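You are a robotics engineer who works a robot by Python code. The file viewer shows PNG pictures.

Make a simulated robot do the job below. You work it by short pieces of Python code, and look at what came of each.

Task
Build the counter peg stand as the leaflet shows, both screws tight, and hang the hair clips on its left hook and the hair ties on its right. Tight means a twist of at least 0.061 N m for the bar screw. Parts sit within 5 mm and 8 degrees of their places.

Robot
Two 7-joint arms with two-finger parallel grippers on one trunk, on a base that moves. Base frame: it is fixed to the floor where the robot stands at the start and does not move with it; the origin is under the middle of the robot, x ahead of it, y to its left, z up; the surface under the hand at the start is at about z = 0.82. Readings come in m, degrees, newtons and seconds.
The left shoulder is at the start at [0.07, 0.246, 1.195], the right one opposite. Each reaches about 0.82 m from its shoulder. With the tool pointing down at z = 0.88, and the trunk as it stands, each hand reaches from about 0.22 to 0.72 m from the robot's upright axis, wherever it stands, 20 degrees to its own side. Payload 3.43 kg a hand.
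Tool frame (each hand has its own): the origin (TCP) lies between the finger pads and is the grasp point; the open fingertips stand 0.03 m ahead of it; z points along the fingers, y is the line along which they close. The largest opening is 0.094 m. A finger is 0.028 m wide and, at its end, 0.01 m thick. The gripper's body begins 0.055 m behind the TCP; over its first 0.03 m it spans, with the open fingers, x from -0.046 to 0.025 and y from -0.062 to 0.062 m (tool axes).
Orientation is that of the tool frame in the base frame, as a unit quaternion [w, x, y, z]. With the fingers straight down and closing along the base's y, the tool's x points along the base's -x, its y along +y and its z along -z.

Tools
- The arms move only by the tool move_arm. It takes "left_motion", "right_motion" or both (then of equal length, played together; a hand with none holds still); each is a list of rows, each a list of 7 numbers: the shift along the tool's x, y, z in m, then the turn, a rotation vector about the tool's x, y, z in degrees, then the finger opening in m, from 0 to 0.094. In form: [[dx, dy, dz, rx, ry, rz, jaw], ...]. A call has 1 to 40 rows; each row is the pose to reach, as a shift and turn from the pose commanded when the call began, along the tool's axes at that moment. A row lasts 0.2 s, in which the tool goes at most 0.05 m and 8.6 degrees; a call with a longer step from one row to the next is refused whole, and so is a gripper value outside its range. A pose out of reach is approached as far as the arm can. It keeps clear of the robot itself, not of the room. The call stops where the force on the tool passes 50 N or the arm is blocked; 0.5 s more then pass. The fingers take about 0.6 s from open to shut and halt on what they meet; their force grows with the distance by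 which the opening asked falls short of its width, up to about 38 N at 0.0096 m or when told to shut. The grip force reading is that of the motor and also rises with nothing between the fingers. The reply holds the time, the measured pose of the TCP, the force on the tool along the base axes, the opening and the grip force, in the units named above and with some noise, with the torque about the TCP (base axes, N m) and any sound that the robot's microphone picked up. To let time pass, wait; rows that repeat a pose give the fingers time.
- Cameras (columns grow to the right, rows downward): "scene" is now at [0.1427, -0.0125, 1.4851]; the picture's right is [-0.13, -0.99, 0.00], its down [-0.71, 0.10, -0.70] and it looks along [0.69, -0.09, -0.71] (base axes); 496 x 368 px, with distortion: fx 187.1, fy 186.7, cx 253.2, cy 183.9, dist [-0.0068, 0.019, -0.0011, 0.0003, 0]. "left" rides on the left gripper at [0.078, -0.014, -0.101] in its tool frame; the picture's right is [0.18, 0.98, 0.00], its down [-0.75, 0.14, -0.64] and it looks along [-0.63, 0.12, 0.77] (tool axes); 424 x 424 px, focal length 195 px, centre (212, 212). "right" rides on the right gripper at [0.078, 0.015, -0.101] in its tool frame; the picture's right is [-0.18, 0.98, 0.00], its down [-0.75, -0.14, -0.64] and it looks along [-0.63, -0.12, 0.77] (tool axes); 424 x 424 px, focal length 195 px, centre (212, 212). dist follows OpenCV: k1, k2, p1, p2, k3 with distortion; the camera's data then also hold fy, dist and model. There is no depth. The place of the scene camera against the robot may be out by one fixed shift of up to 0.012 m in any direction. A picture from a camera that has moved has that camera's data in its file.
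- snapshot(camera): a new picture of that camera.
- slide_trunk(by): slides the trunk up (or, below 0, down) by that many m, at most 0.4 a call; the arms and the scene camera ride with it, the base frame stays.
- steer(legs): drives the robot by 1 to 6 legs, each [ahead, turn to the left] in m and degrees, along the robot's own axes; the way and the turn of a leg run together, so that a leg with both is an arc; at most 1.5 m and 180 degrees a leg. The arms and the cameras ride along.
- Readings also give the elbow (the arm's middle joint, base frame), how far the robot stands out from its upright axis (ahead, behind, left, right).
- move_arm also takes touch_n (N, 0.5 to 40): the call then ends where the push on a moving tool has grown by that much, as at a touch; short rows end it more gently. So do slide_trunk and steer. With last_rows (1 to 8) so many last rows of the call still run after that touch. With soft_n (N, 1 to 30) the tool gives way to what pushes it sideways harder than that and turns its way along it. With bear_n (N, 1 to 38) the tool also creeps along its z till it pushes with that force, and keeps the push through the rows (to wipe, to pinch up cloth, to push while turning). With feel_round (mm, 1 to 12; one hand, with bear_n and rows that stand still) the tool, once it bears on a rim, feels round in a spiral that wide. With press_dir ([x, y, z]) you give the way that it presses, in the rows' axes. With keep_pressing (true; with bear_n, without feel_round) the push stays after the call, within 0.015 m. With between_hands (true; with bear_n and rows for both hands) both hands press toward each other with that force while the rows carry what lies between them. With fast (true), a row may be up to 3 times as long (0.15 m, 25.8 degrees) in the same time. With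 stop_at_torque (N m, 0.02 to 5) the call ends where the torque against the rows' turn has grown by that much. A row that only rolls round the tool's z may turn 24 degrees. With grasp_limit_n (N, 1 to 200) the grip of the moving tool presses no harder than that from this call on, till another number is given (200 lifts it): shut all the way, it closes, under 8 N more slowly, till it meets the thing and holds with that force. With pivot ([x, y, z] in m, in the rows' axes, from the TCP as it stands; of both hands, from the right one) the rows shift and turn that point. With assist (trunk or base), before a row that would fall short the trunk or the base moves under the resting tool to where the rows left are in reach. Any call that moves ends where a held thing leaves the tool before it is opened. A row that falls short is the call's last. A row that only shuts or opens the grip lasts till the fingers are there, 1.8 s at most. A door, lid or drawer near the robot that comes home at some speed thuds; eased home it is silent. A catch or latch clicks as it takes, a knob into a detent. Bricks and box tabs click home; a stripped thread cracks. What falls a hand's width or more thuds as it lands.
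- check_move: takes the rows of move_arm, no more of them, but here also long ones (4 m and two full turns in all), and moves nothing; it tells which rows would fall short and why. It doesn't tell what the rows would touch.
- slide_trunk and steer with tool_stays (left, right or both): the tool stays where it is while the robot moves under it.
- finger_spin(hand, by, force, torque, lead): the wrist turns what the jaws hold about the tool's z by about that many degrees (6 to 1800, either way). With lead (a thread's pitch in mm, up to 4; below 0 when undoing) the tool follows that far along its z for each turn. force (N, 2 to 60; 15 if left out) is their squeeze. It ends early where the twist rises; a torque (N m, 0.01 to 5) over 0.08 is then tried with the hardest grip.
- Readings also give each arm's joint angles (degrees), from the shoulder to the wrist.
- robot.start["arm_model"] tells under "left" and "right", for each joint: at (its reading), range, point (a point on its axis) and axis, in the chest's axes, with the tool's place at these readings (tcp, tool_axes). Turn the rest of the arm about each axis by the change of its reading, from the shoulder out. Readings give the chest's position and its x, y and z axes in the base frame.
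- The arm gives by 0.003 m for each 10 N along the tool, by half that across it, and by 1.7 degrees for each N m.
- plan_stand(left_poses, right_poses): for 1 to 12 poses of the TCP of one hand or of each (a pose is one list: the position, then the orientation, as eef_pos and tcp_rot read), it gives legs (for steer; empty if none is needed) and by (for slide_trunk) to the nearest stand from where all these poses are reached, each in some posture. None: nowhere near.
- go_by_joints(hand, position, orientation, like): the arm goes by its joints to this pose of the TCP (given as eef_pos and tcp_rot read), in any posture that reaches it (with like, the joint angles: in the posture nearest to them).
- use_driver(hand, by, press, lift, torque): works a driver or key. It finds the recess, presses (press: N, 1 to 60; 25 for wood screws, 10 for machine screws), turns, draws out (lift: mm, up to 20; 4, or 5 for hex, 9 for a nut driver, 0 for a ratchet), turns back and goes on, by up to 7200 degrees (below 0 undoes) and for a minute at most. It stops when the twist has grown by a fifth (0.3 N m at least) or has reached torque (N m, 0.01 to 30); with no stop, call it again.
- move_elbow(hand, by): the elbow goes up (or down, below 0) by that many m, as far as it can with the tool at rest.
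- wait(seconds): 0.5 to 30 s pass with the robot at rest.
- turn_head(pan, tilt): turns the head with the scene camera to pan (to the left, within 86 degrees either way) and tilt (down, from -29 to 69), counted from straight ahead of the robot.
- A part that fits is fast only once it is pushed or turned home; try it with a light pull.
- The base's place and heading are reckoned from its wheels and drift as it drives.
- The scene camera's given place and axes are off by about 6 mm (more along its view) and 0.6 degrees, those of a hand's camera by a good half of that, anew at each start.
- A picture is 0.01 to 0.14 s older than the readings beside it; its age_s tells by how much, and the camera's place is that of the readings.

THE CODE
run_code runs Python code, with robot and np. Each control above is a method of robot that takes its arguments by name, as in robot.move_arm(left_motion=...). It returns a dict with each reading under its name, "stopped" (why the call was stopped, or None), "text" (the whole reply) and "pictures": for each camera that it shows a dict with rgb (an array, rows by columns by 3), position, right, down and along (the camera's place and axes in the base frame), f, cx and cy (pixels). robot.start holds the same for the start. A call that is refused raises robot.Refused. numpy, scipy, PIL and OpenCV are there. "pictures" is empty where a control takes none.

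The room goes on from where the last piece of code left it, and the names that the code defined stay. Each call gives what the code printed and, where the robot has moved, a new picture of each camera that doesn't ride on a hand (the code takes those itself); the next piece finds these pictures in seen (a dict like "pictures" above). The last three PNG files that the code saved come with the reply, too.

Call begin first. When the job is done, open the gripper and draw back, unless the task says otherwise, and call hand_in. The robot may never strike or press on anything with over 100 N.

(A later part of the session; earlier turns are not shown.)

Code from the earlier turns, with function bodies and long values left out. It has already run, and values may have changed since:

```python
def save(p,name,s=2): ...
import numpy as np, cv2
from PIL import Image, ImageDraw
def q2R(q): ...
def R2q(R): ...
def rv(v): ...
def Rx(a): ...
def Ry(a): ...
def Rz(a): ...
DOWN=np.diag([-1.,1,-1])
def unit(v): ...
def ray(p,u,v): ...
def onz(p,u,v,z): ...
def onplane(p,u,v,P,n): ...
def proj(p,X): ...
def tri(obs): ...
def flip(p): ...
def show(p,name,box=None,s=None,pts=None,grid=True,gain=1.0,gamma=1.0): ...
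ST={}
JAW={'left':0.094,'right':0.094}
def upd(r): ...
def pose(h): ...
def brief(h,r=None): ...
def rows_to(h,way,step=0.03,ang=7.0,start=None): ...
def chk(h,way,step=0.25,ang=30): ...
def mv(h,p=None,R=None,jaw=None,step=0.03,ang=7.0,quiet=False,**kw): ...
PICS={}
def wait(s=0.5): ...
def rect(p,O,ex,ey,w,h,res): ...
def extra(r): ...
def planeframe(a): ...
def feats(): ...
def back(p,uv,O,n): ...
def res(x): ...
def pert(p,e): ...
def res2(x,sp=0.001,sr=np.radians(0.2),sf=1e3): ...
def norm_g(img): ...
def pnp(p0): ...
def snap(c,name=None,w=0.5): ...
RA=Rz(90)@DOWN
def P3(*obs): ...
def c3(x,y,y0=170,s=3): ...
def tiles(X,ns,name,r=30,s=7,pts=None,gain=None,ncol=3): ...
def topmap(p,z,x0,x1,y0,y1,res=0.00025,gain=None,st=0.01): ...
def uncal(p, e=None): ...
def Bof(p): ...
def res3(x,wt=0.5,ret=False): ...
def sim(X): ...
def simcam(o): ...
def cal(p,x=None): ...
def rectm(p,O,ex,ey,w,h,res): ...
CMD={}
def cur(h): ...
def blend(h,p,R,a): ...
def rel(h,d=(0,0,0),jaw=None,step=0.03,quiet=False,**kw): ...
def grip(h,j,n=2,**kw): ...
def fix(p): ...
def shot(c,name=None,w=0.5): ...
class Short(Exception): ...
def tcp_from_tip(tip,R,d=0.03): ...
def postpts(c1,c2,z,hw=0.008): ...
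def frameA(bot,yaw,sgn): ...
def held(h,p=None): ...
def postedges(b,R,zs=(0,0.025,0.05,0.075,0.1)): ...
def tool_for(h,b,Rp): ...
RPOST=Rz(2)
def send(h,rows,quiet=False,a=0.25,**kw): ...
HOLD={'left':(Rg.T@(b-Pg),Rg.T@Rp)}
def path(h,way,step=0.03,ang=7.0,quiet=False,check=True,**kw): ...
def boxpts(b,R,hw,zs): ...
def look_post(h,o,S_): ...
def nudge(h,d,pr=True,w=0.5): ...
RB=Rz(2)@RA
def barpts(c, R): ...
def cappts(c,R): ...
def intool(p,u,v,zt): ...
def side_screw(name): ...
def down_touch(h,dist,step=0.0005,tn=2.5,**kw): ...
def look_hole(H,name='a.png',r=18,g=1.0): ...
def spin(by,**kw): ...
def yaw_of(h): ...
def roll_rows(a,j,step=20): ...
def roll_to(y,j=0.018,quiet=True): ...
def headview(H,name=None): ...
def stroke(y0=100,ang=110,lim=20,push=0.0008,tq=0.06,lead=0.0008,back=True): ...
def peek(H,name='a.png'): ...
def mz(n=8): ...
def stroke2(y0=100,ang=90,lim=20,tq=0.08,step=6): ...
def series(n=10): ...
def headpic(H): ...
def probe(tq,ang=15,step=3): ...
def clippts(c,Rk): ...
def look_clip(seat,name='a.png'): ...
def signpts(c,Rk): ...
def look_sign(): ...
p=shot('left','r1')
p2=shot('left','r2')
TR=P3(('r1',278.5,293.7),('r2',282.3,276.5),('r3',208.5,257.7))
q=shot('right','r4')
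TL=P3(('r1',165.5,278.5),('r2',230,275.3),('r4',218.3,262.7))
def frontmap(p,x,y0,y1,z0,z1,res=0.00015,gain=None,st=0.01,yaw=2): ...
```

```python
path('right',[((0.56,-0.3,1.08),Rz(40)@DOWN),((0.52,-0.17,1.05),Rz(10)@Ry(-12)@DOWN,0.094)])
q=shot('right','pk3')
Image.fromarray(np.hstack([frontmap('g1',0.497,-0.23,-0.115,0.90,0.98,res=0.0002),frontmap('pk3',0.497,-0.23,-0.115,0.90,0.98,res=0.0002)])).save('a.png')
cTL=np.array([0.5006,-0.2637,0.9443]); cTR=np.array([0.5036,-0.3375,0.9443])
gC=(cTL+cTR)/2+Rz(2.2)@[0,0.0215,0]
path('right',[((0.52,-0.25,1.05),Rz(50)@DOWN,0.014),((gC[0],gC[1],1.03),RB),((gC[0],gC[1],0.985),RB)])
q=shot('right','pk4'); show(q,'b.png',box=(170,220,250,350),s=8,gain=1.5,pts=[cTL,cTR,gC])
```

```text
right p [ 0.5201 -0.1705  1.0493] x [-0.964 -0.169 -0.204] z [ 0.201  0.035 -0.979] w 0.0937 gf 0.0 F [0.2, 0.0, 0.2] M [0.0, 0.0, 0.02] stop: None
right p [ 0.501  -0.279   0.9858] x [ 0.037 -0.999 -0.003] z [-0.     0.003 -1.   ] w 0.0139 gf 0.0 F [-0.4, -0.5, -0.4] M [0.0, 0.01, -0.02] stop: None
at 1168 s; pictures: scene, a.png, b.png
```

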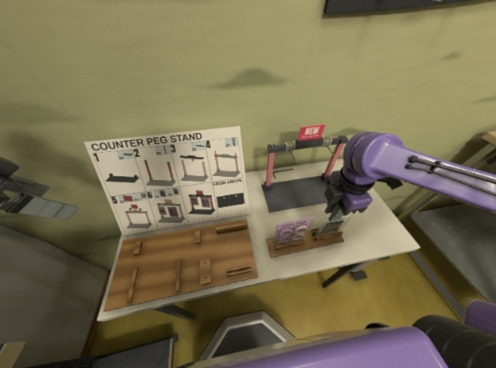

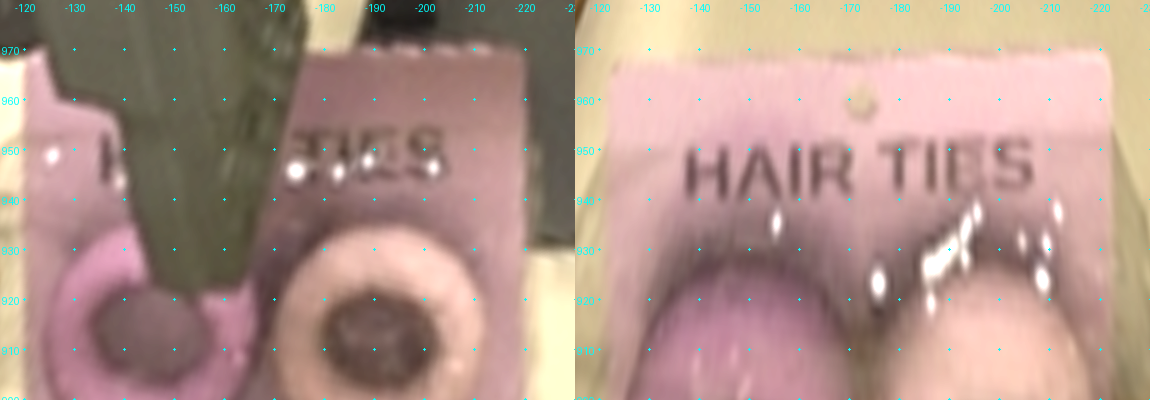

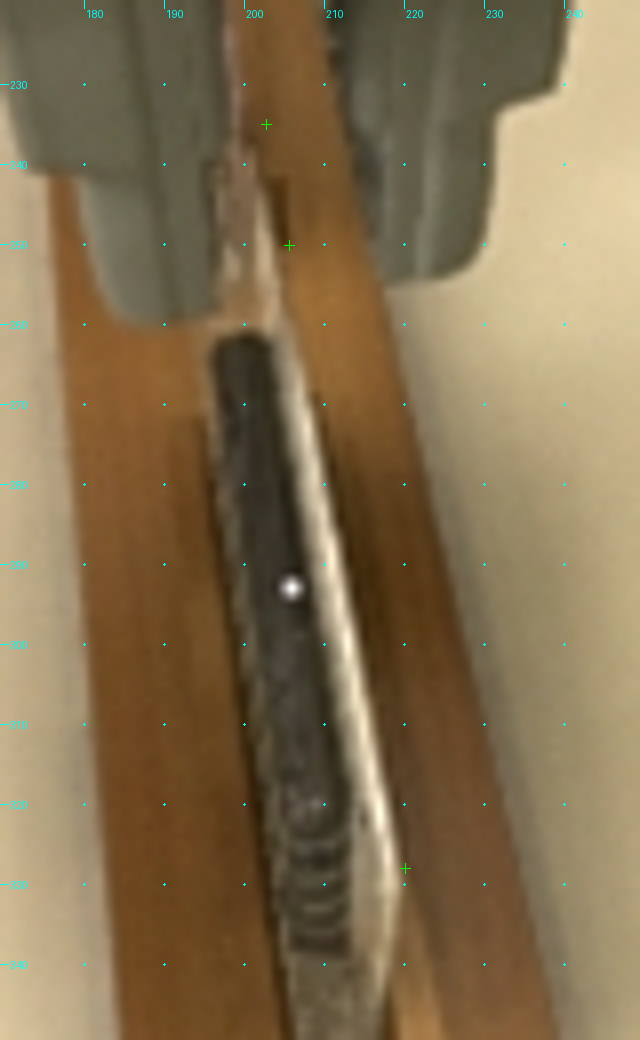

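```python
gC[0]-=0.0014; cTL[0]-=0.0014; cTR[0]-=0.0014
mv('right',(gC[0],gC[1],0.9612),RB,step=0.002,touch_n=2)
grip('right',0.0,n=1,grasp_limit_n=200)
p1=shot('right','pk5'); Pg,Rg=p1['tcpf']
hole=(cTL+cTR)/2+[0,0,-0.008]
h0=Rg.T@(hole-Pg); print(h0); h0[1]=0; HOLD['right']=(h0,RA.T)
rel('right',(0,0,0.008),step=0.002)
p2=shot('right','pk6',w=1.5); brief('right')
Image.fromarray(np.clip(np.hstack([t['rgb'][220:350,180:240] for t in [p1,p2]])*1.5,0,255).astype(np.uint8)).resize((120*6,130*6),Image.BICUBIC).save('a.png')
```

```text
right p [ 0.5001 -0.2782  0.9617] x [ 0.034 -0.999 -0.004] z [-0.004  0.004 -1.   ] w 0.0139 gf 0.1 F [0.5, 0.2, -0.3] M [0.01, 0.01, 0.0] stop: None
right p [ 0.5001 -0.2782  0.9616] x [ 0.034 -0.999 -0.004] z [-0.004  0.004 -1.   ] w 0.0 gf 38.5 F [0.0, 0.9, 0.2] M [0.05, 0.0, 0.01] stop: None
[0.0222 0.0006 0.0247]
right p [ 0.5008 -0.2792  0.9681] x [ 0.037 -0.999 -0.004] z [-0.004  0.004 -1.   ] w 0.0 gf 38.1 F [0.0, 0.5, -0.5] M [0.02, 0.03, -0.02] stop: None
right p [ 0.5009 -0.2792  0.9682] x [ 0.034 -0.999 -0.004] z [-0.004  0.004 -1.   ] w 0.0 gf 37.8 F [-1.0, 0.2, -0.8] M [0.01, 0.0, 0.02] stop: None
at 1174 s; pictures: scene, a.png
```

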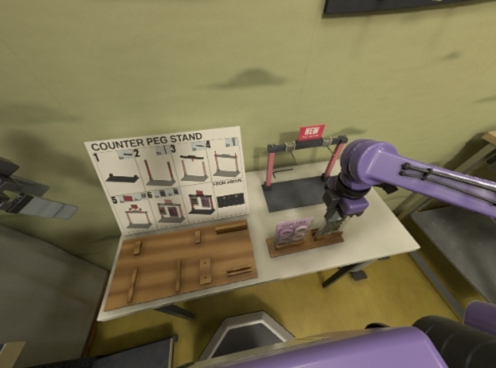

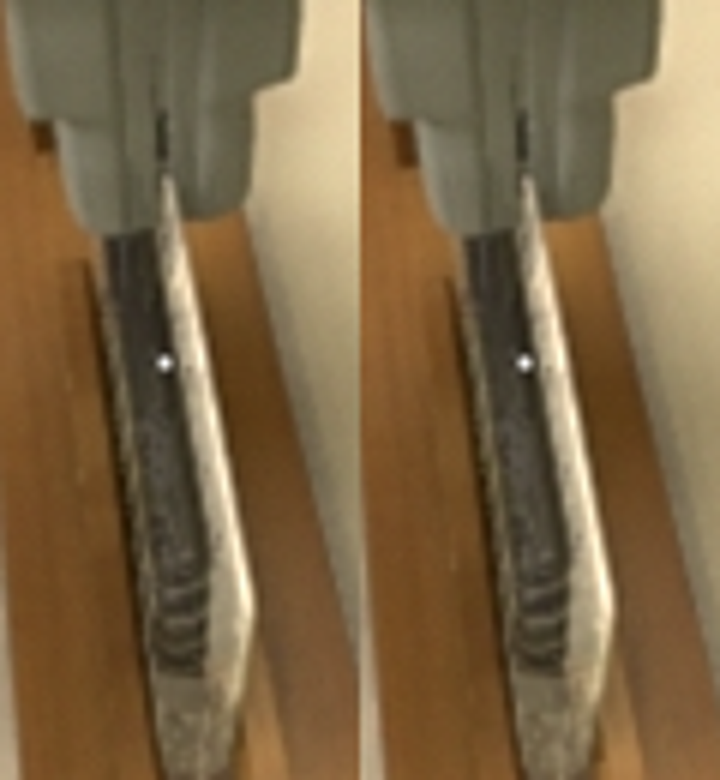

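```python
rel('right',(0,0,0.06),step=0.005)
rodL=unit(np.array([0.7125,-0.2129,1.0185])-TL[0]); print(rodL)
TLp=np.array([0.6552,-0.2147,1.0228])
path('right',[tool_for('right',(0.60,-0.30,1.023),RPOST),tool_for('right',(0.63,-0.2155,1.023),RPOST),tool_for('right',TLp+Rz(2)@[-0.008,0,0.0005],RPOST)],step=0.01)
Rv9=Rz(-15)@Ry(-66)@DOWN
r=chk('left',[((0.58,0.05,1.09),Rz(-45)@Ry(-60)@DOWN),((0.57,-0.08,1.08),Rz(-35)@Ry(-66)@DOWN),((0.575,-0.195,1.065),Rv9)],step=0.03,ang=7)
```

```text
right p [ 0.5018 -0.2785  1.0284] x [ 0.034 -0.999 -0.004] z [-0.001  0.004 -1.   ] w 0.0 gf 38.1 F [-1.0, 1.1, -0.9] M [-0.03, -0.03, 0.02] stop: None
[ 0.9975  0.0259 -0.0662]
right p [ 0.6456 -0.1925  1.0477] x [ 0.034 -0.999 -0.001] z [ 0.004  0.001 -1.   ] w 0.0 gf 38.1 F [-0.1, 0.4, -0.2] M [0.0, 0.01, 0.03] stop: None
every row is in reach
at 1182 s; pictures: scene
```

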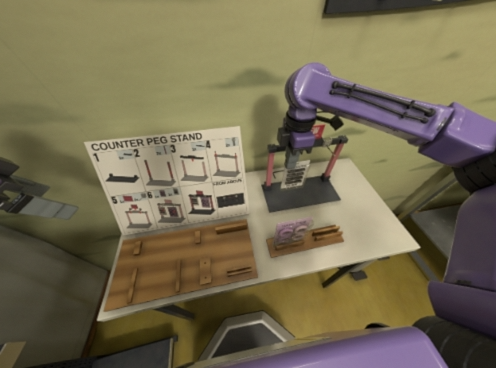

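```python
path('left',[((0.58,0.05,1.09),Rz(-45)@Ry(-60)@DOWN),((0.57,-0.08,1.08),Rz(-35)@Ry(-66)@DOWN),((0.575,-0.195,1.065),Rv9)])
rel('right',(0,0.012,-0.016),step=0.005,quiet=True); pa=shot('left','ha'); qa=shot('right','hqa')
rel('right',(0,-0.012,0.016),step=0.005,quiet=True); pb=shot('left','hb'); qb=shot('right','hqb')
hb,_=held('right',qb); print(hb)
tiles(TLp,[pa,pb],'a.png',r=20,s=15,gain=1.0,pts=[TLp,hb])
tiles(TLp,[qa,qb],'b.png',r=25,s=12,gain=1.6,pts=[TLp,hb])
```

```text
left p [ 0.5746 -0.195   1.0645] x [-0.397  0.108 -0.911] z [ 0.881 -0.235 -0.412] w 0.0939 gf 0.0 F [-0.9, -0.5, 0.5] M [-0.01, 0.01, -0.01] stop: None
[ 0.6464 -0.2144  1.0239]
at 1191 s; pictures: scene, a.png, b.png
```

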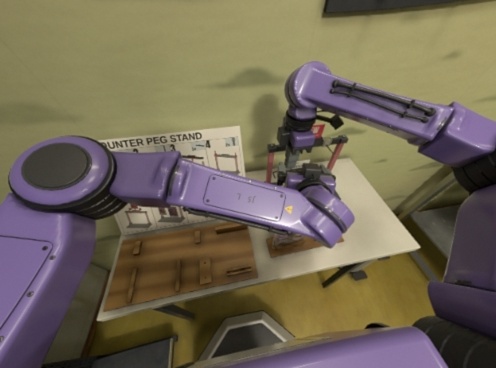

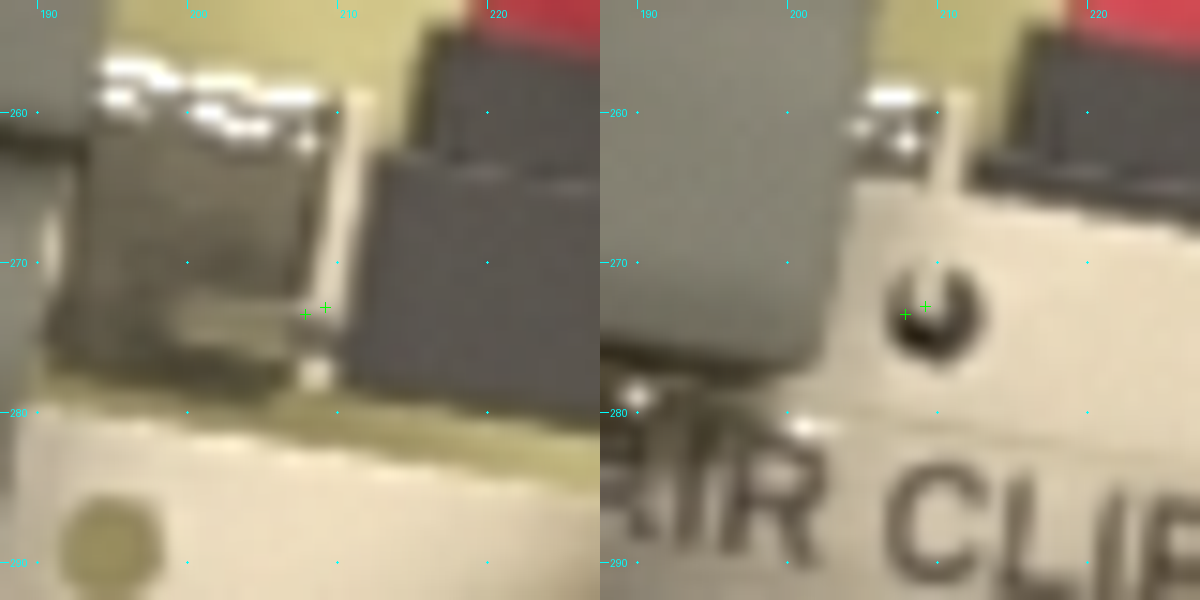

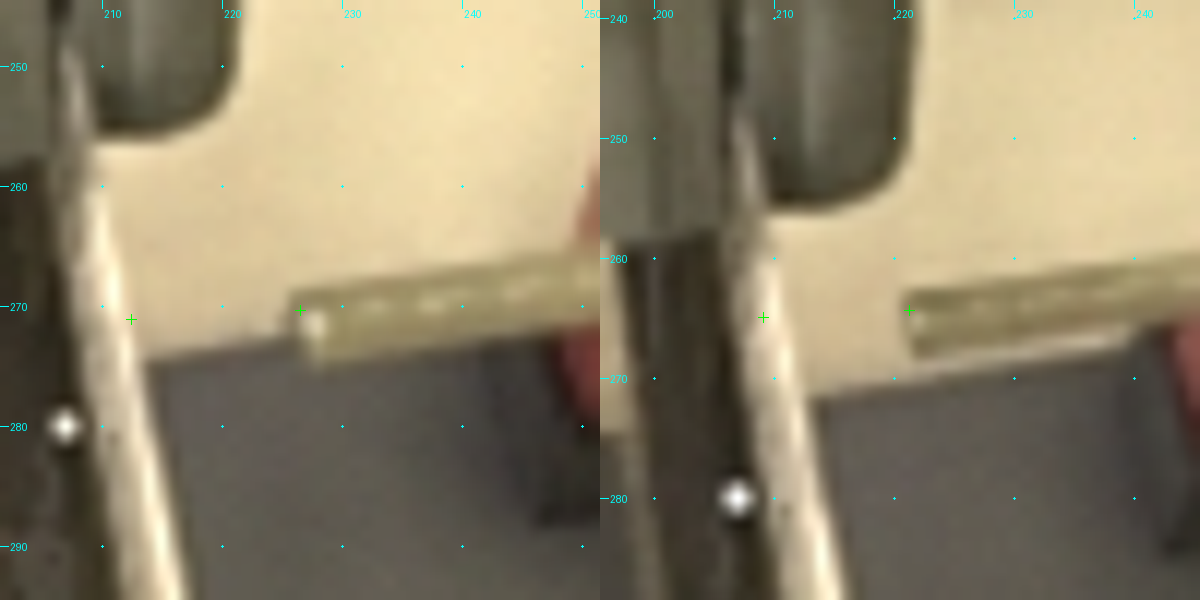

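```python
tipv=onplane(pb,208.5,274.7,TLp,(1,0,0)); holev=onplane(pb,209.9,273.5,hb,(1,0,0)); print(tipv,holev)
d=tipv-Rz(2)@[0.002,0,0]-holev; print(d)
nudge('right',d)
pc=shot('left','hc'); qc=shot('right','hqc')
tiles(TLp,[pa,pc],'a.png',r=12,s=22,gain=1.0,pts=[(208.5,274.7)])
tiles(TLp,[qc],'b.png',r=20,s=12,gain=1.6)
```

```text
[ 0.6552 -0.2156  1.0217] [ 0.6464 -0.2152  1.0235]
[ 0.0068 -0.0004 -0.0018]
[ 0.6533 -0.1929  1.047 ] [0.6, -0.6, 0.4] [0.01, 0.01, -0.01] 0.0
at 1193 s; pictures: scene, a.png, b.png
```

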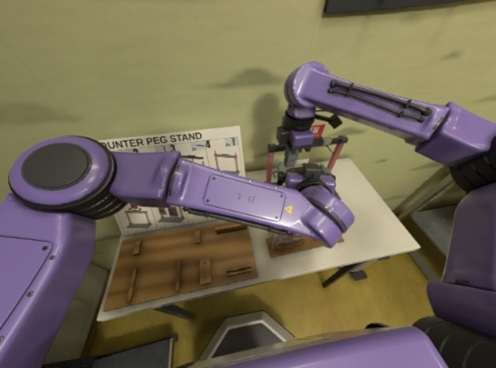

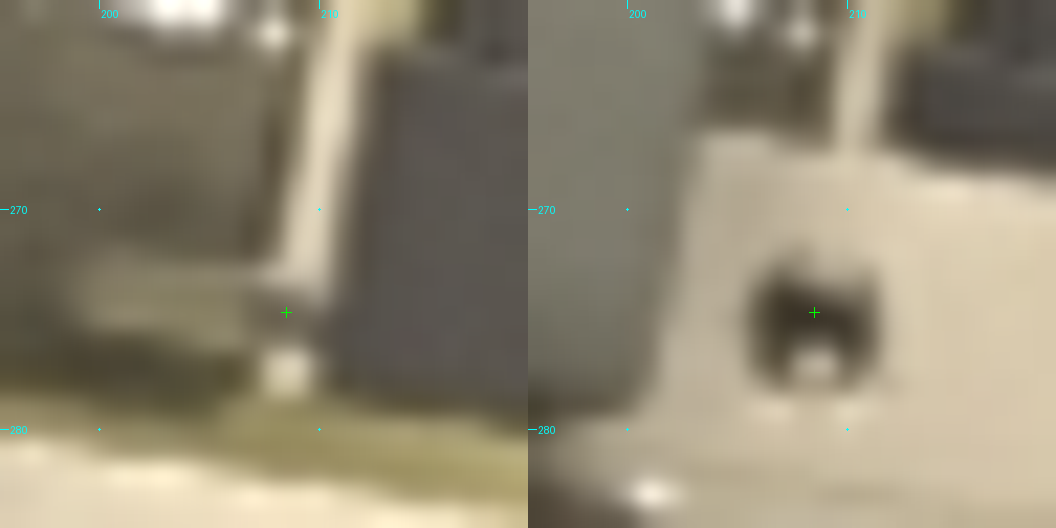

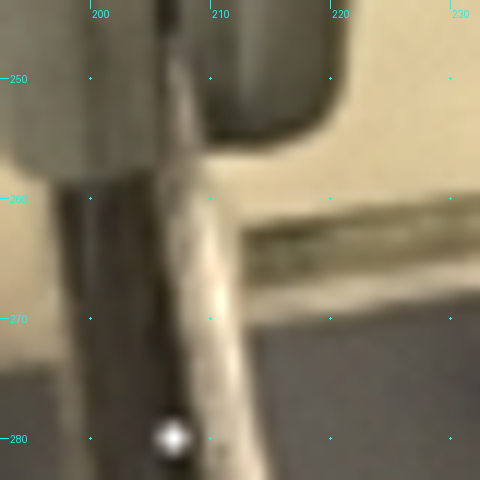

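```python
def slide(h,dirv,dist,step=0.001,tn=2.0):
    R=cur(h)[1]; n=int(round(dist/step)); dv=R.T@unit(dirv)
    return send(h,[list(dv*step*i)+[0,0,0,JAW[h]] for i in range(1,n+1)],touch_n=tn)
rod=np.array([0.9975,0.035,-0.07])
r=slide('right',rod,0.012)
pc=shot('left','hc'); qc=shot('right','hqc'); print(held('right',qc)[0],ST['right_contact_force'])
qq=dict(qc); qq['rgb']=np.clip(qc['rgb']*1.6,0,255).astype(np.uint8)
tiles(TLp+[0.008,0,0],[pc,qq],'a.png',r=18,s=15,gain=1.0)
```

```text
right p [ 0.6646 -0.1932  1.0461] x [ 0.037 -0.999 -0.001] z [ 0.004  0.001 -1.   ] w 0.0 gf 37.7 F [-0.1, -0.4, -0.6] M [-0.04, 0.03, 0.01] stop: None
[ 0.665  -0.215   1.0214] [0.5, 0.2, 0.1]
at 1197 s; pictures: scene, a.png
```

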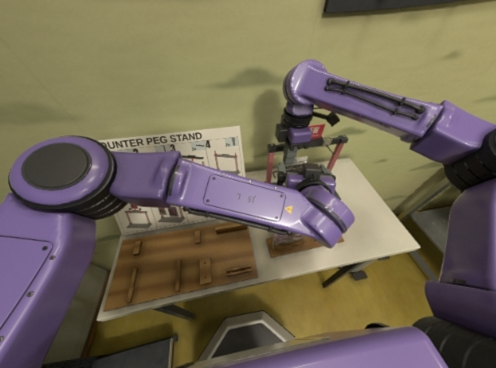

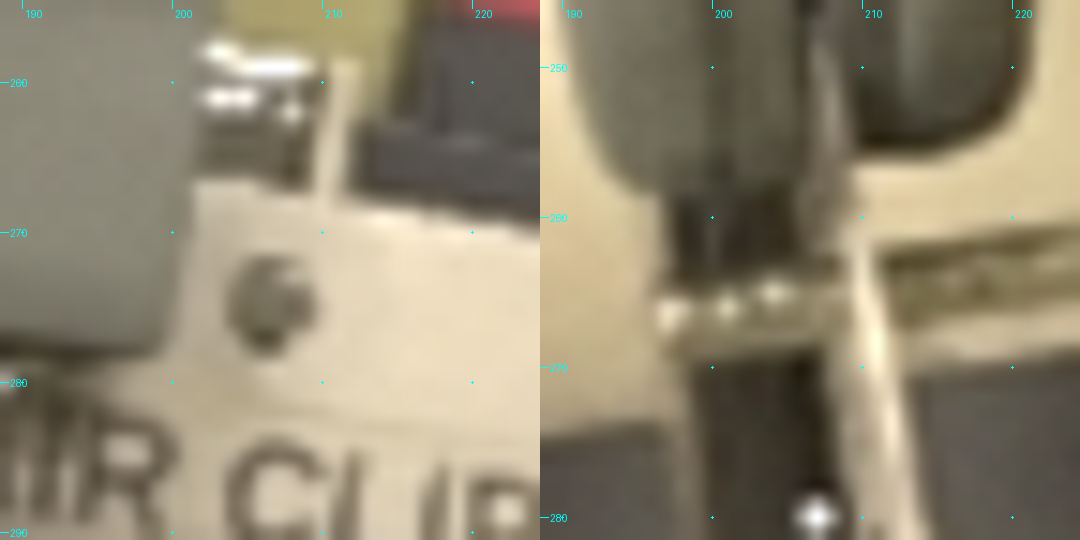

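```python
r=slide('right',rod,0.025)
qc=shot('right','hqc'); print(held('right',qc)[0],ST['right_contact_force'])
if not r['stopped']:
    nudge('right',(0,0,-0.0008))
    send('right',[[0,0,0,0,0,0,0.004],[0,0,0,0,0,0,0.007],[0,0,0,0,0,0,0.009],[0,0,0,0,0,0,0.009]],a=0)
    wait(1.0)
    rel('right',(0,0,0.035),step=0.004)
pc=shot('left','hd',w=1.5); qc=shot('right','hqd')
show(pc,'a.png',box=(140,220,290,424),s=5); show(qc,'b.png',box=(150,220,270,340),s=7,gain=1.5)
```

```text
right p [ 0.6889 -0.1921  1.045 ] x [ 0.034 -0.999 -0.001] z [ 0.004  0.001 -1.   ] w 0.0 gf 38.2 F [0.0, 0.3, -0.1] M [0.0, 0.01, 0.0] stop: None
[ 0.6895 -0.2138  1.0195] [0.5, 1.0, -0.1]
[ 0.6889 -0.1922  1.0449] [-0.3, 0.7, 0.0] [0.0, 0.05, -0.02] 0.0 
right p [ 0.6908 -0.1925  1.0423] x [ 0.034 -0.999 -0.001] z [ 0.004  0.001 -1.   ] w 0.0081 gf 0.1 F [-0.6, 0.1, 0.6] M [-0.03, -0.03, -0.01] stop: None
right p [ 0.6899 -0.1926  1.0794] x [ 0.037 -0.999 -0.001] z [ 0.004  0.001 -1.   ] w 0.0081 gf 0.0 F [0.4, -0.4, -0.5] M [0.01, -0.04, 0.01] stop: None
at 1210 s; pictures: scene, a.png, b.png
```

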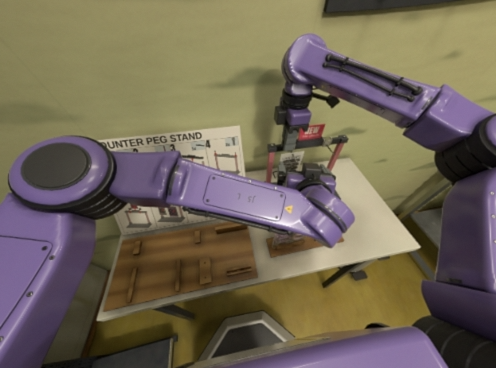

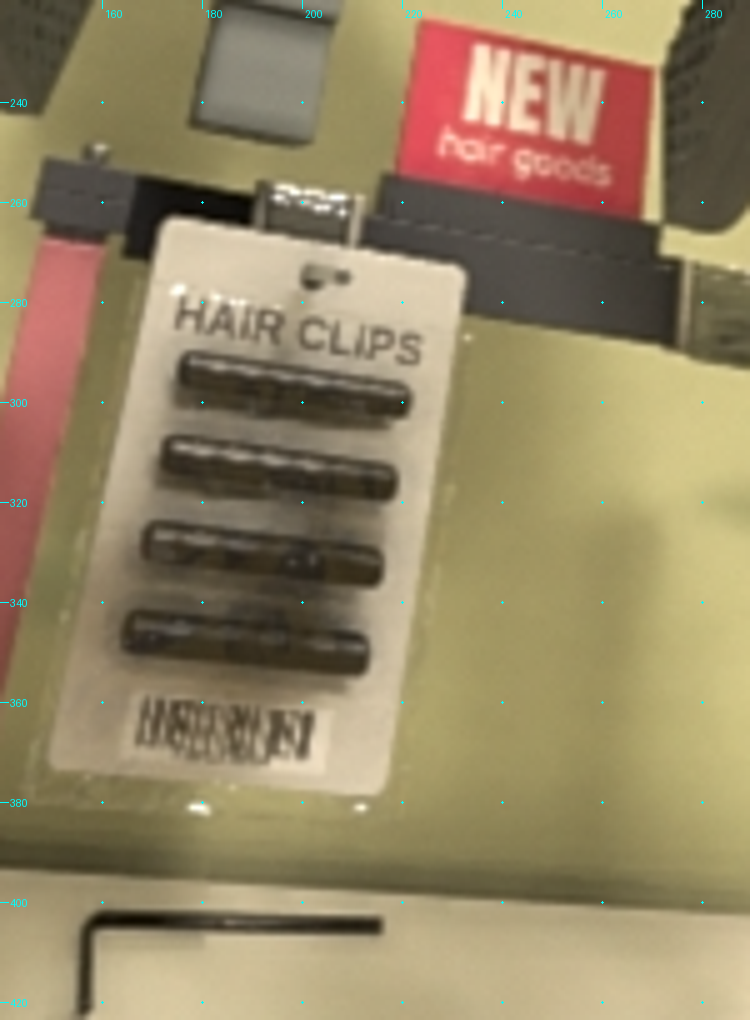

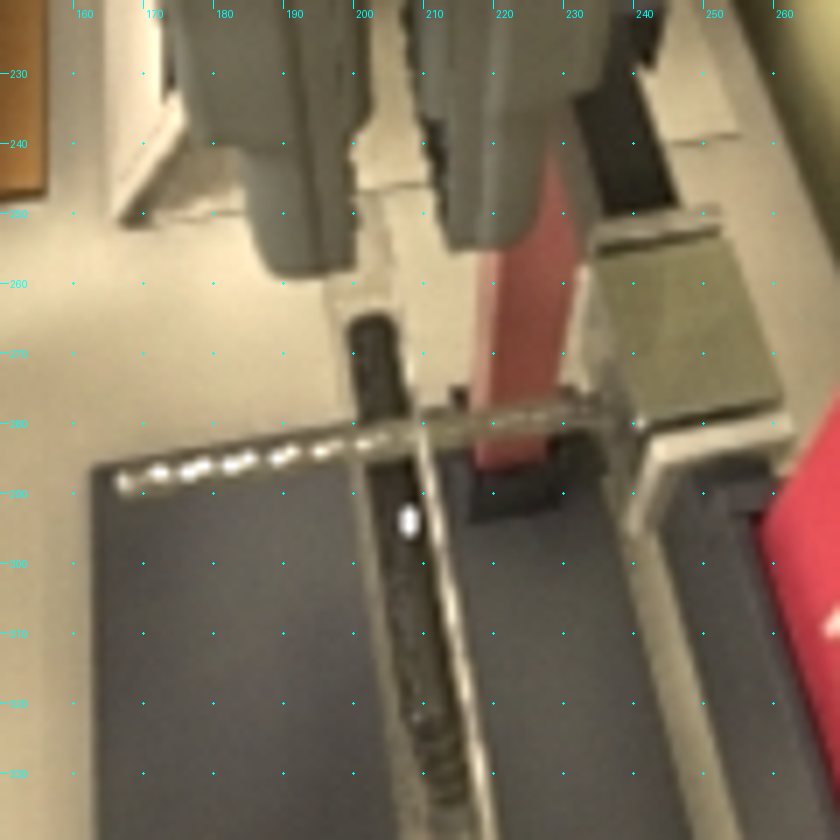

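```python
path('left',[((0.57,-0.08,1.08),Rz(-35)@Ry(-66)@DOWN),((0.58,0.05,1.09),Rz(-45)@Ry(-60)@DOWN),((0.56,0.25,1.10),Rz(-50)@Ry(-50)@DOWN)])
tTL=np.array([0.4950,-0.1220,0.969]); tTR=np.array([0.4988,-0.2215,0.969])
gT=(tTL+tTR)/2+Rz(2.2)@[0,-0.032,0]
path('right',[((0.68,-0.195,1.10),RB),((0.58,-0.20,1.09),RB,0.014),((gT[0],gT[1]+0.02,1.04),RB),((gT[0],gT[1]+0.02,1.012),RB)],step=0.02)
q=shot('right','pk7'); show(q,'a.png',box=(170,190,250,330),s=8,gain=1.5,pts=[tTL,tTR,gT])
```

```text
left p [0.5582 0.2495 1.0992] x [-0.41   0.489 -0.77 ] z [ 0.497 -0.589 -0.638] w 0.0939 gf 0.0 F [-0.3, -0.4, 0.2] M [0.01, -0.01, -0.01] stop: None
right p [ 0.498  -0.185   1.0118] x [ 0.034 -0.999  0.004] z [-0.004 -0.004 -1.   ] w 0.0144 gf 0.0 F [-0.1, 0.5, -0.3] M [0.0, -0.01, 0.03] stop: None
at 1218 s; pictures: scene, a.png
```

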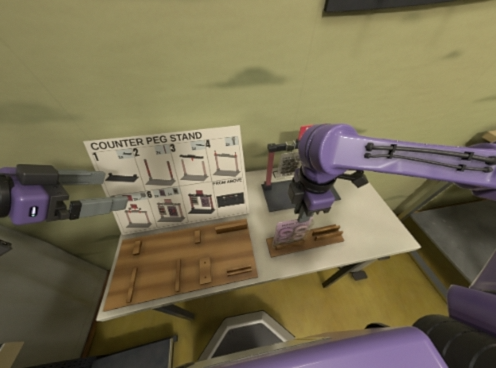

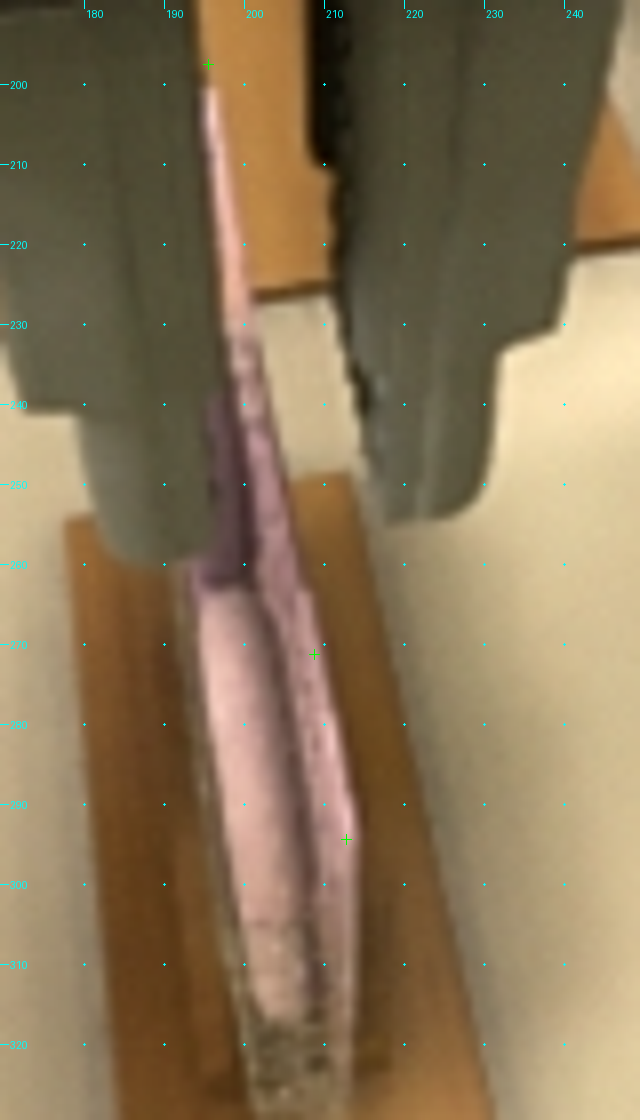

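```python
gT[0]+=0.0004
mv('right',(gT[0],gT[1],1.008),RB,step=0.01)
mv('right',(gT[0],gT[1],0.9858),RB,step=0.002,touch_n=2)
grip('right',0.0,n=1)
p1=shot('right','pk8'); Pg,Rg=p1['tcpf']
hole=(tTL+tTR)/2+[0,0,-0.0082]
h0=Rg.T@(hole-Pg); print(h0); h0[1]=0; HOLD['right']=(h0,RA.T)
rel('right',(0,0,0.008),step=0.002)
p2=shot('right','pk9',w=2.5); brief('right')
Image.fromarray(np.clip(np.hstack([t['rgb'][220:350,180:240] for t in [p1,p2]])*1.5,0,255).astype(np.uint8)).resize((120*6,130*6),Image.BICUBIC).save('a.png')
```

```text
right p [ 0.4982 -0.2029  1.0079] x [ 0.034 -0.999  0.004] z [-0.004 -0.004 -1.   ] w 0.0144 gf 0.0 F [0.1, 1.0, -0.2] M [-0.04, 0.01, 0.02] stop: None
right p [ 0.4984 -0.2032  0.9855] x [ 0.034 -0.999  0.004] z [-0.004 -0.004 -1.   ] w 0.0144 gf 0.0 F [0.9, 0.3, 0.4] M [0.01, 0.0, -0.03] stop: None
right p [ 0.4982 -0.2037  0.9854] x [ 0.034 -0.999 -0.001] z [-0.001  0.001 -1.   ] w 0.0 gf 36.4 F [-0.8, -0.7, 0.3] M [-0.09, 0.02, 0.03] stop: None
[-0.0321  0.0007  0.0248]
right p [ 0.4981 -0.204   0.9945] x [ 0.034 -0.999 -0.004] z [-0.001  0.004 -1.   ] w 0.0 gf 36.5 F [-0.3, -0.5, -0.7] M [0.0, 0.06, 0.03] stop: None
right p [ 0.4981 -0.204   0.9946] x [ 0.034 -0.999 -0.004] z [-0.001  0.004 -1.   ] w 0.0 gf 36.3 F [0.5, -0.3, -0.1] M [-0.01, 0.02, -0.02] stop: None
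at 1227 s; pictures: scene, a.png
```

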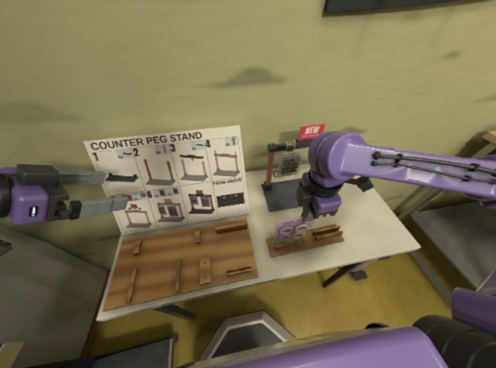

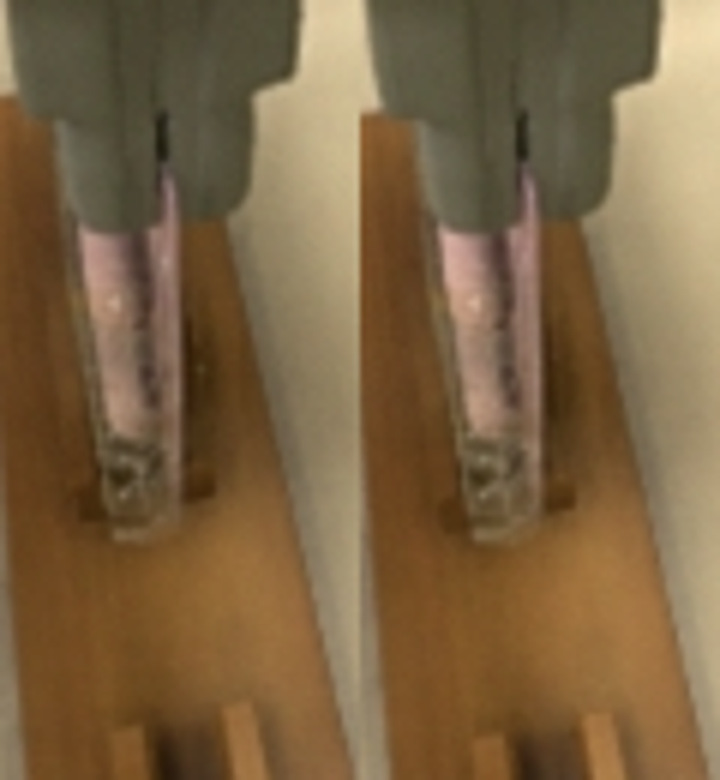

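```python
rel('right',(0,0,0.056),step=0.005)
TRp=np.array([0.6598,-0.3388,1.0228])
path('right',[tool_for('right',(0.57,-0.22,1.025),RPOST),tool_for('right',(0.62,-0.34,1.023),RPOST),tool_for('right',TRp+Rz(2)@[-0.009,0,-0.016],RPOST)],step=0.01)
print(ST['right_elbow'])
Rv10=Rz(-28)@Ry(-66)@DOWN
way=[((0.58,0.05,1.09),Rz(-45)@Ry(-60)@DOWN),((0.57,-0.10,1.08),Rz(-35)@Ry(-66)@DOWN),((0.575,-0.29,1.062),Rv10)]
r=chk('left',way,step=0.03,ang=7)
if 'every row' in r['text']:
    path('left',way)
    pa=shot('left','ia')
    rel('right',(0,0,0.016),step=0.005,quiet=True); pb=shot('left','ib'); qb=shot('right','iqb')
    hb,_=held('right',qb); print(hb)
    tiles(TRp,[pa,pb],'a.png',r=20,s=15,gain=1.0,pts=[TRp,hb])
    show(pb,'b.png',box=(140,220,290,424),s=4)
```

```text
right p [ 0.4994 -0.2033  1.0493] x [ 0.034 -0.999 -0.004] z [-0.001  0.004 -1.   ] w 0.0 gf 36.0 F [-0.3, -0.1, -0.1] M [-0.02, 0.03, 0.03] stop: None
right p [ 0.652  -0.369   1.0315] x [ 0.034 -0.999  0.006] z [ 0.003 -0.006 -1.   ] w 0.0 gf 36.8 F [0.2, 0.3, 0.2] M [0.01, -0.01, 0.01] stop: None
[0.347, -0.4984, 1.1699]
every row is in reach
left p [ 0.5751 -0.2927  1.0611] x [-0.359  0.196 -0.913] z [ 0.807 -0.426 -0.409] w 0.0939 gf 0.1 F [0.2, -0.3, -0.9] M [0.02, -0.01, -0.04] stop: None
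[ 0.6501 -0.3398  1.0229]
at 1243 s; pictures: scene, a.png, b.png
```

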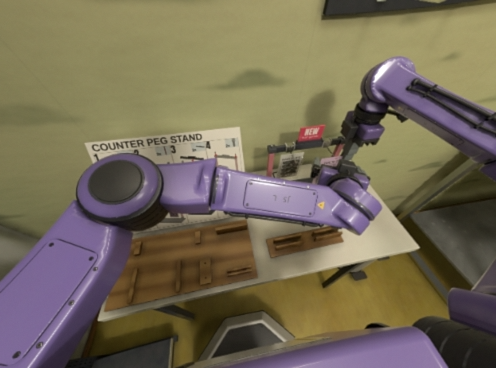

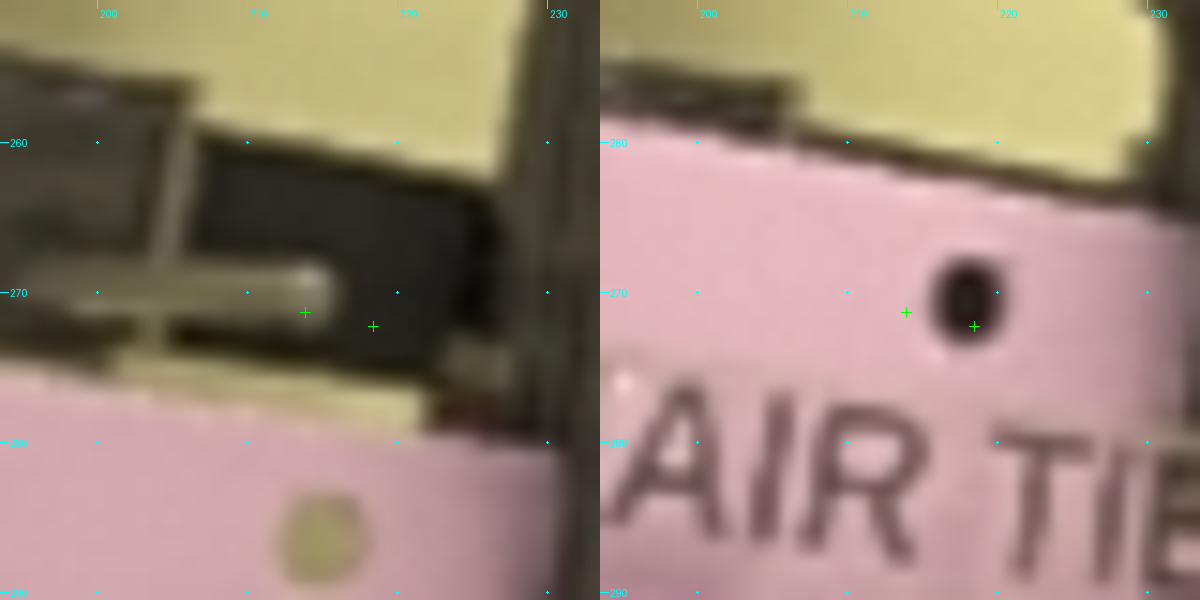

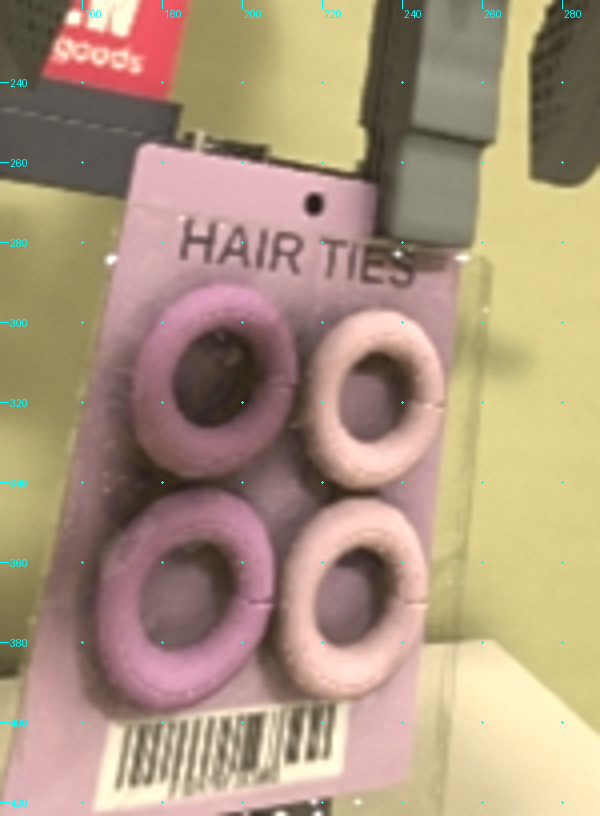

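```python
tipv=onplane(pb,214.1,270.1,TRp,(1,0,0)); holev=onplane(pb,218.0,270.6,hb,(1,0,0)); print(tipv,holev)
d=tipv-Rz(2)@[0.0025,0,0]-holev; print(d)
nudge('right',d)
pc=shot('left','ic'); qc=shot('right','iqc'); print(held('right',qc)[0])
exp=proj(pc,onplane(pc,214.1,270.1,TRp,(1,0,0))-Rz(2)@[0.0025,0,0]); print(exp)
tiles(TRp,[pa,pc],'a.png',r=12,s=22,gain=1.0,pts=[(214.1,270.1),tuple(exp)])
tiles(TRp,[qb,qc],'b.png',r=25,s=10,gain=1.6,pts=[TRp])
```

```text
[ 0.6598 -0.3388  1.0241] [ 0.6501 -0.3389  1.0245]
[ 0.0072  0.     -0.0004]
[ 0.6591 -0.3707  1.0472] [-0.1, -0.5, -0.1] [0.02, 0.04, 0.0] 0.0 
[ 0.6581 -0.3388  1.0217]
[215.1069 270.3247]
at 1246 s; pictures: scene, a.png, b.png
```

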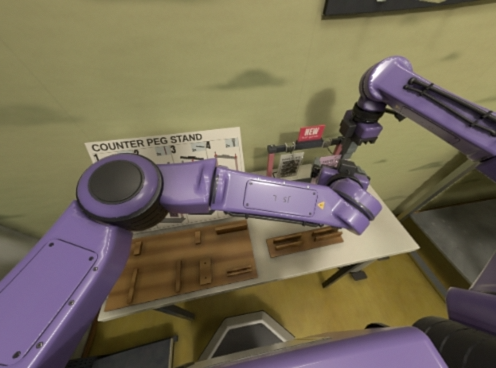

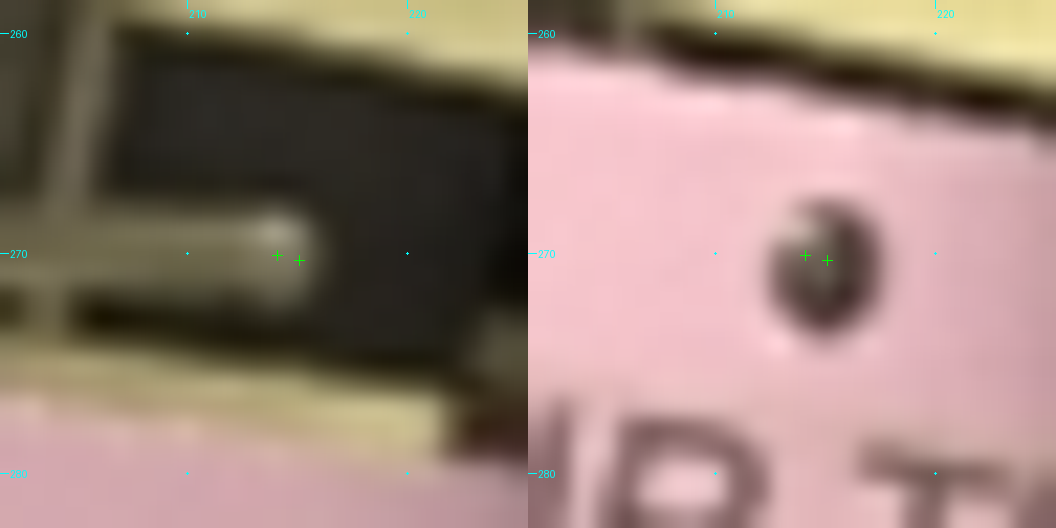

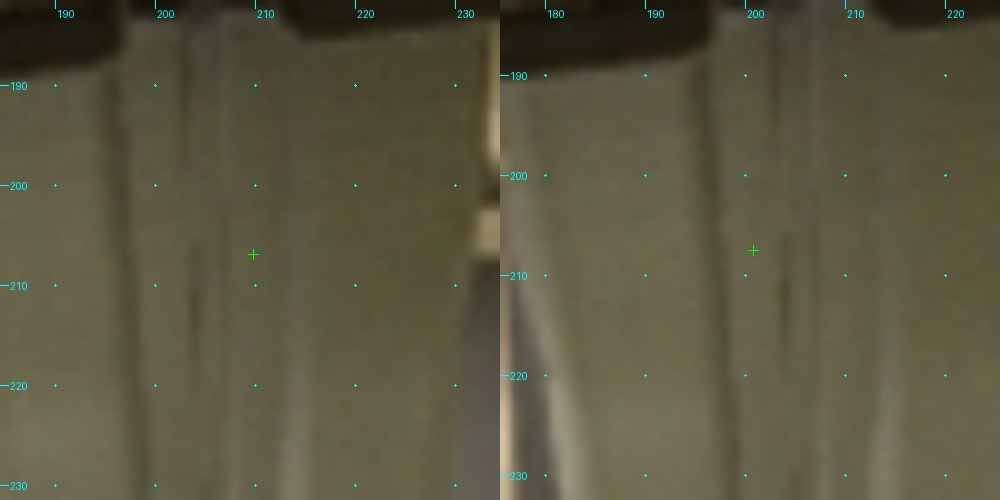

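```python
r=slide('right',rod,0.012)
pc=shot('left','ic'); qc=shot('right','iqc'); print(held('right',qc)[0],ST['right_contact_force'])
tiles(TRp+[0.008,0,0],[pc],'a.png',r=18,s=16,gain=1.0)
```

```text
right p [ 0.6702 -0.3707  1.0463] x [ 0.034 -0.999  0.007] z [ 0.004 -0.007 -1.   ] w 0.0 gf 35.8 F [0.0, -0.3, -0.2] M [-0.04, -0.02, -0.01] stop: None
[ 0.6693 -0.3385  1.0212] [-0.2, -0.9, 0.0]
at 1249 s; pictures: scene, a.png
```

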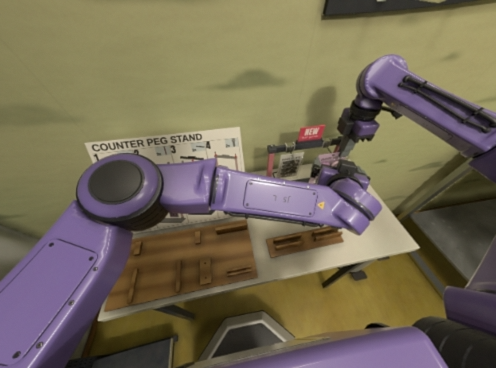

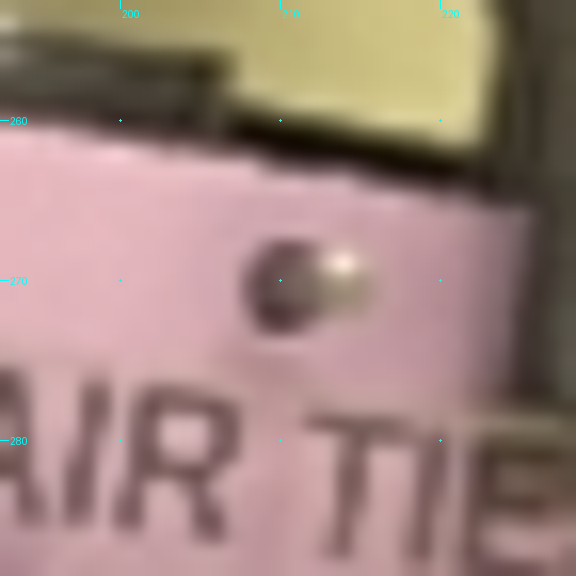

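```python
r=slide('right',rod,0.024)
qc=shot('right'); print(held('right',qc)[0],ST['right_contact_force'])
if not r['stopped']:
    nudge('right',(0,0,-0.0008))
    send('right',[[0,0,0,0,0,0,0.004],[0,0,0,0,0,0,0.007],[0,0,0,0,0,0,0.009],[0,0,0,0,0,0,0.009]],a=0)
    wait(1.0)
    rel('right',(0,0,0.035),step=0.004)
    rel('right',(-0.03,-0.02,0.01),step=0.01,jaw=0.05)
pc=shot('left','id',w=1.5); qc=shot('right','iqd')
show(pc,'a.png',box=(60,210,300,424),s=4); show(qc,'b.png',box=(130,170,330,330),s=5,gain=1.5)
```

```text
right p [ 0.6948 -0.3697  1.0446] x [ 0.034 -0.999  0.006] z [ 0.003 -0.006 -1.   ] w 0.0 gf 36.1 F [-0.2, -0.1, 0.2] M [-0.03, -0.01, -0.01] stop: None
[ 0.6934 -0.3375  1.0199] [0.7, 0.6, 0.2]
[ 0.6951 -0.3698  1.0442] [-0.9, -0.6, -0.7] [-0.01, 0.04, 0.04] 0.0 
right p [ 0.6952 -0.3687  1.045 ] x [ 0.034 -0.999  0.007] z [ 0.004 -0.007 -1.   ] w 0.0083 gf 0.0 F [0.1, 0.3, 0.1] M [-0.02, -0.01, 0.0] stop: None
right p [ 0.6937 -0.3696  1.0791] x [ 0.034 -0.999  0.007] z [ 0.004 -0.007 -1.   ] w 0.0083 gf 0.0 F [-0.5, 0.6, 0.4] M [0.03, 0.0, -0.03] stop: None
right p [ 0.6646 -0.3897  1.0895] x [ 0.034 -0.999  0.006] z [ 0.006 -0.006 -1.   ] w 0.0498 gf 0.0 F [0.5, -0.1, 0.2] M [-0.01, 0.01, -0.01] stop: None
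at 1264 s; pictures: scene, a.png, b.png
```

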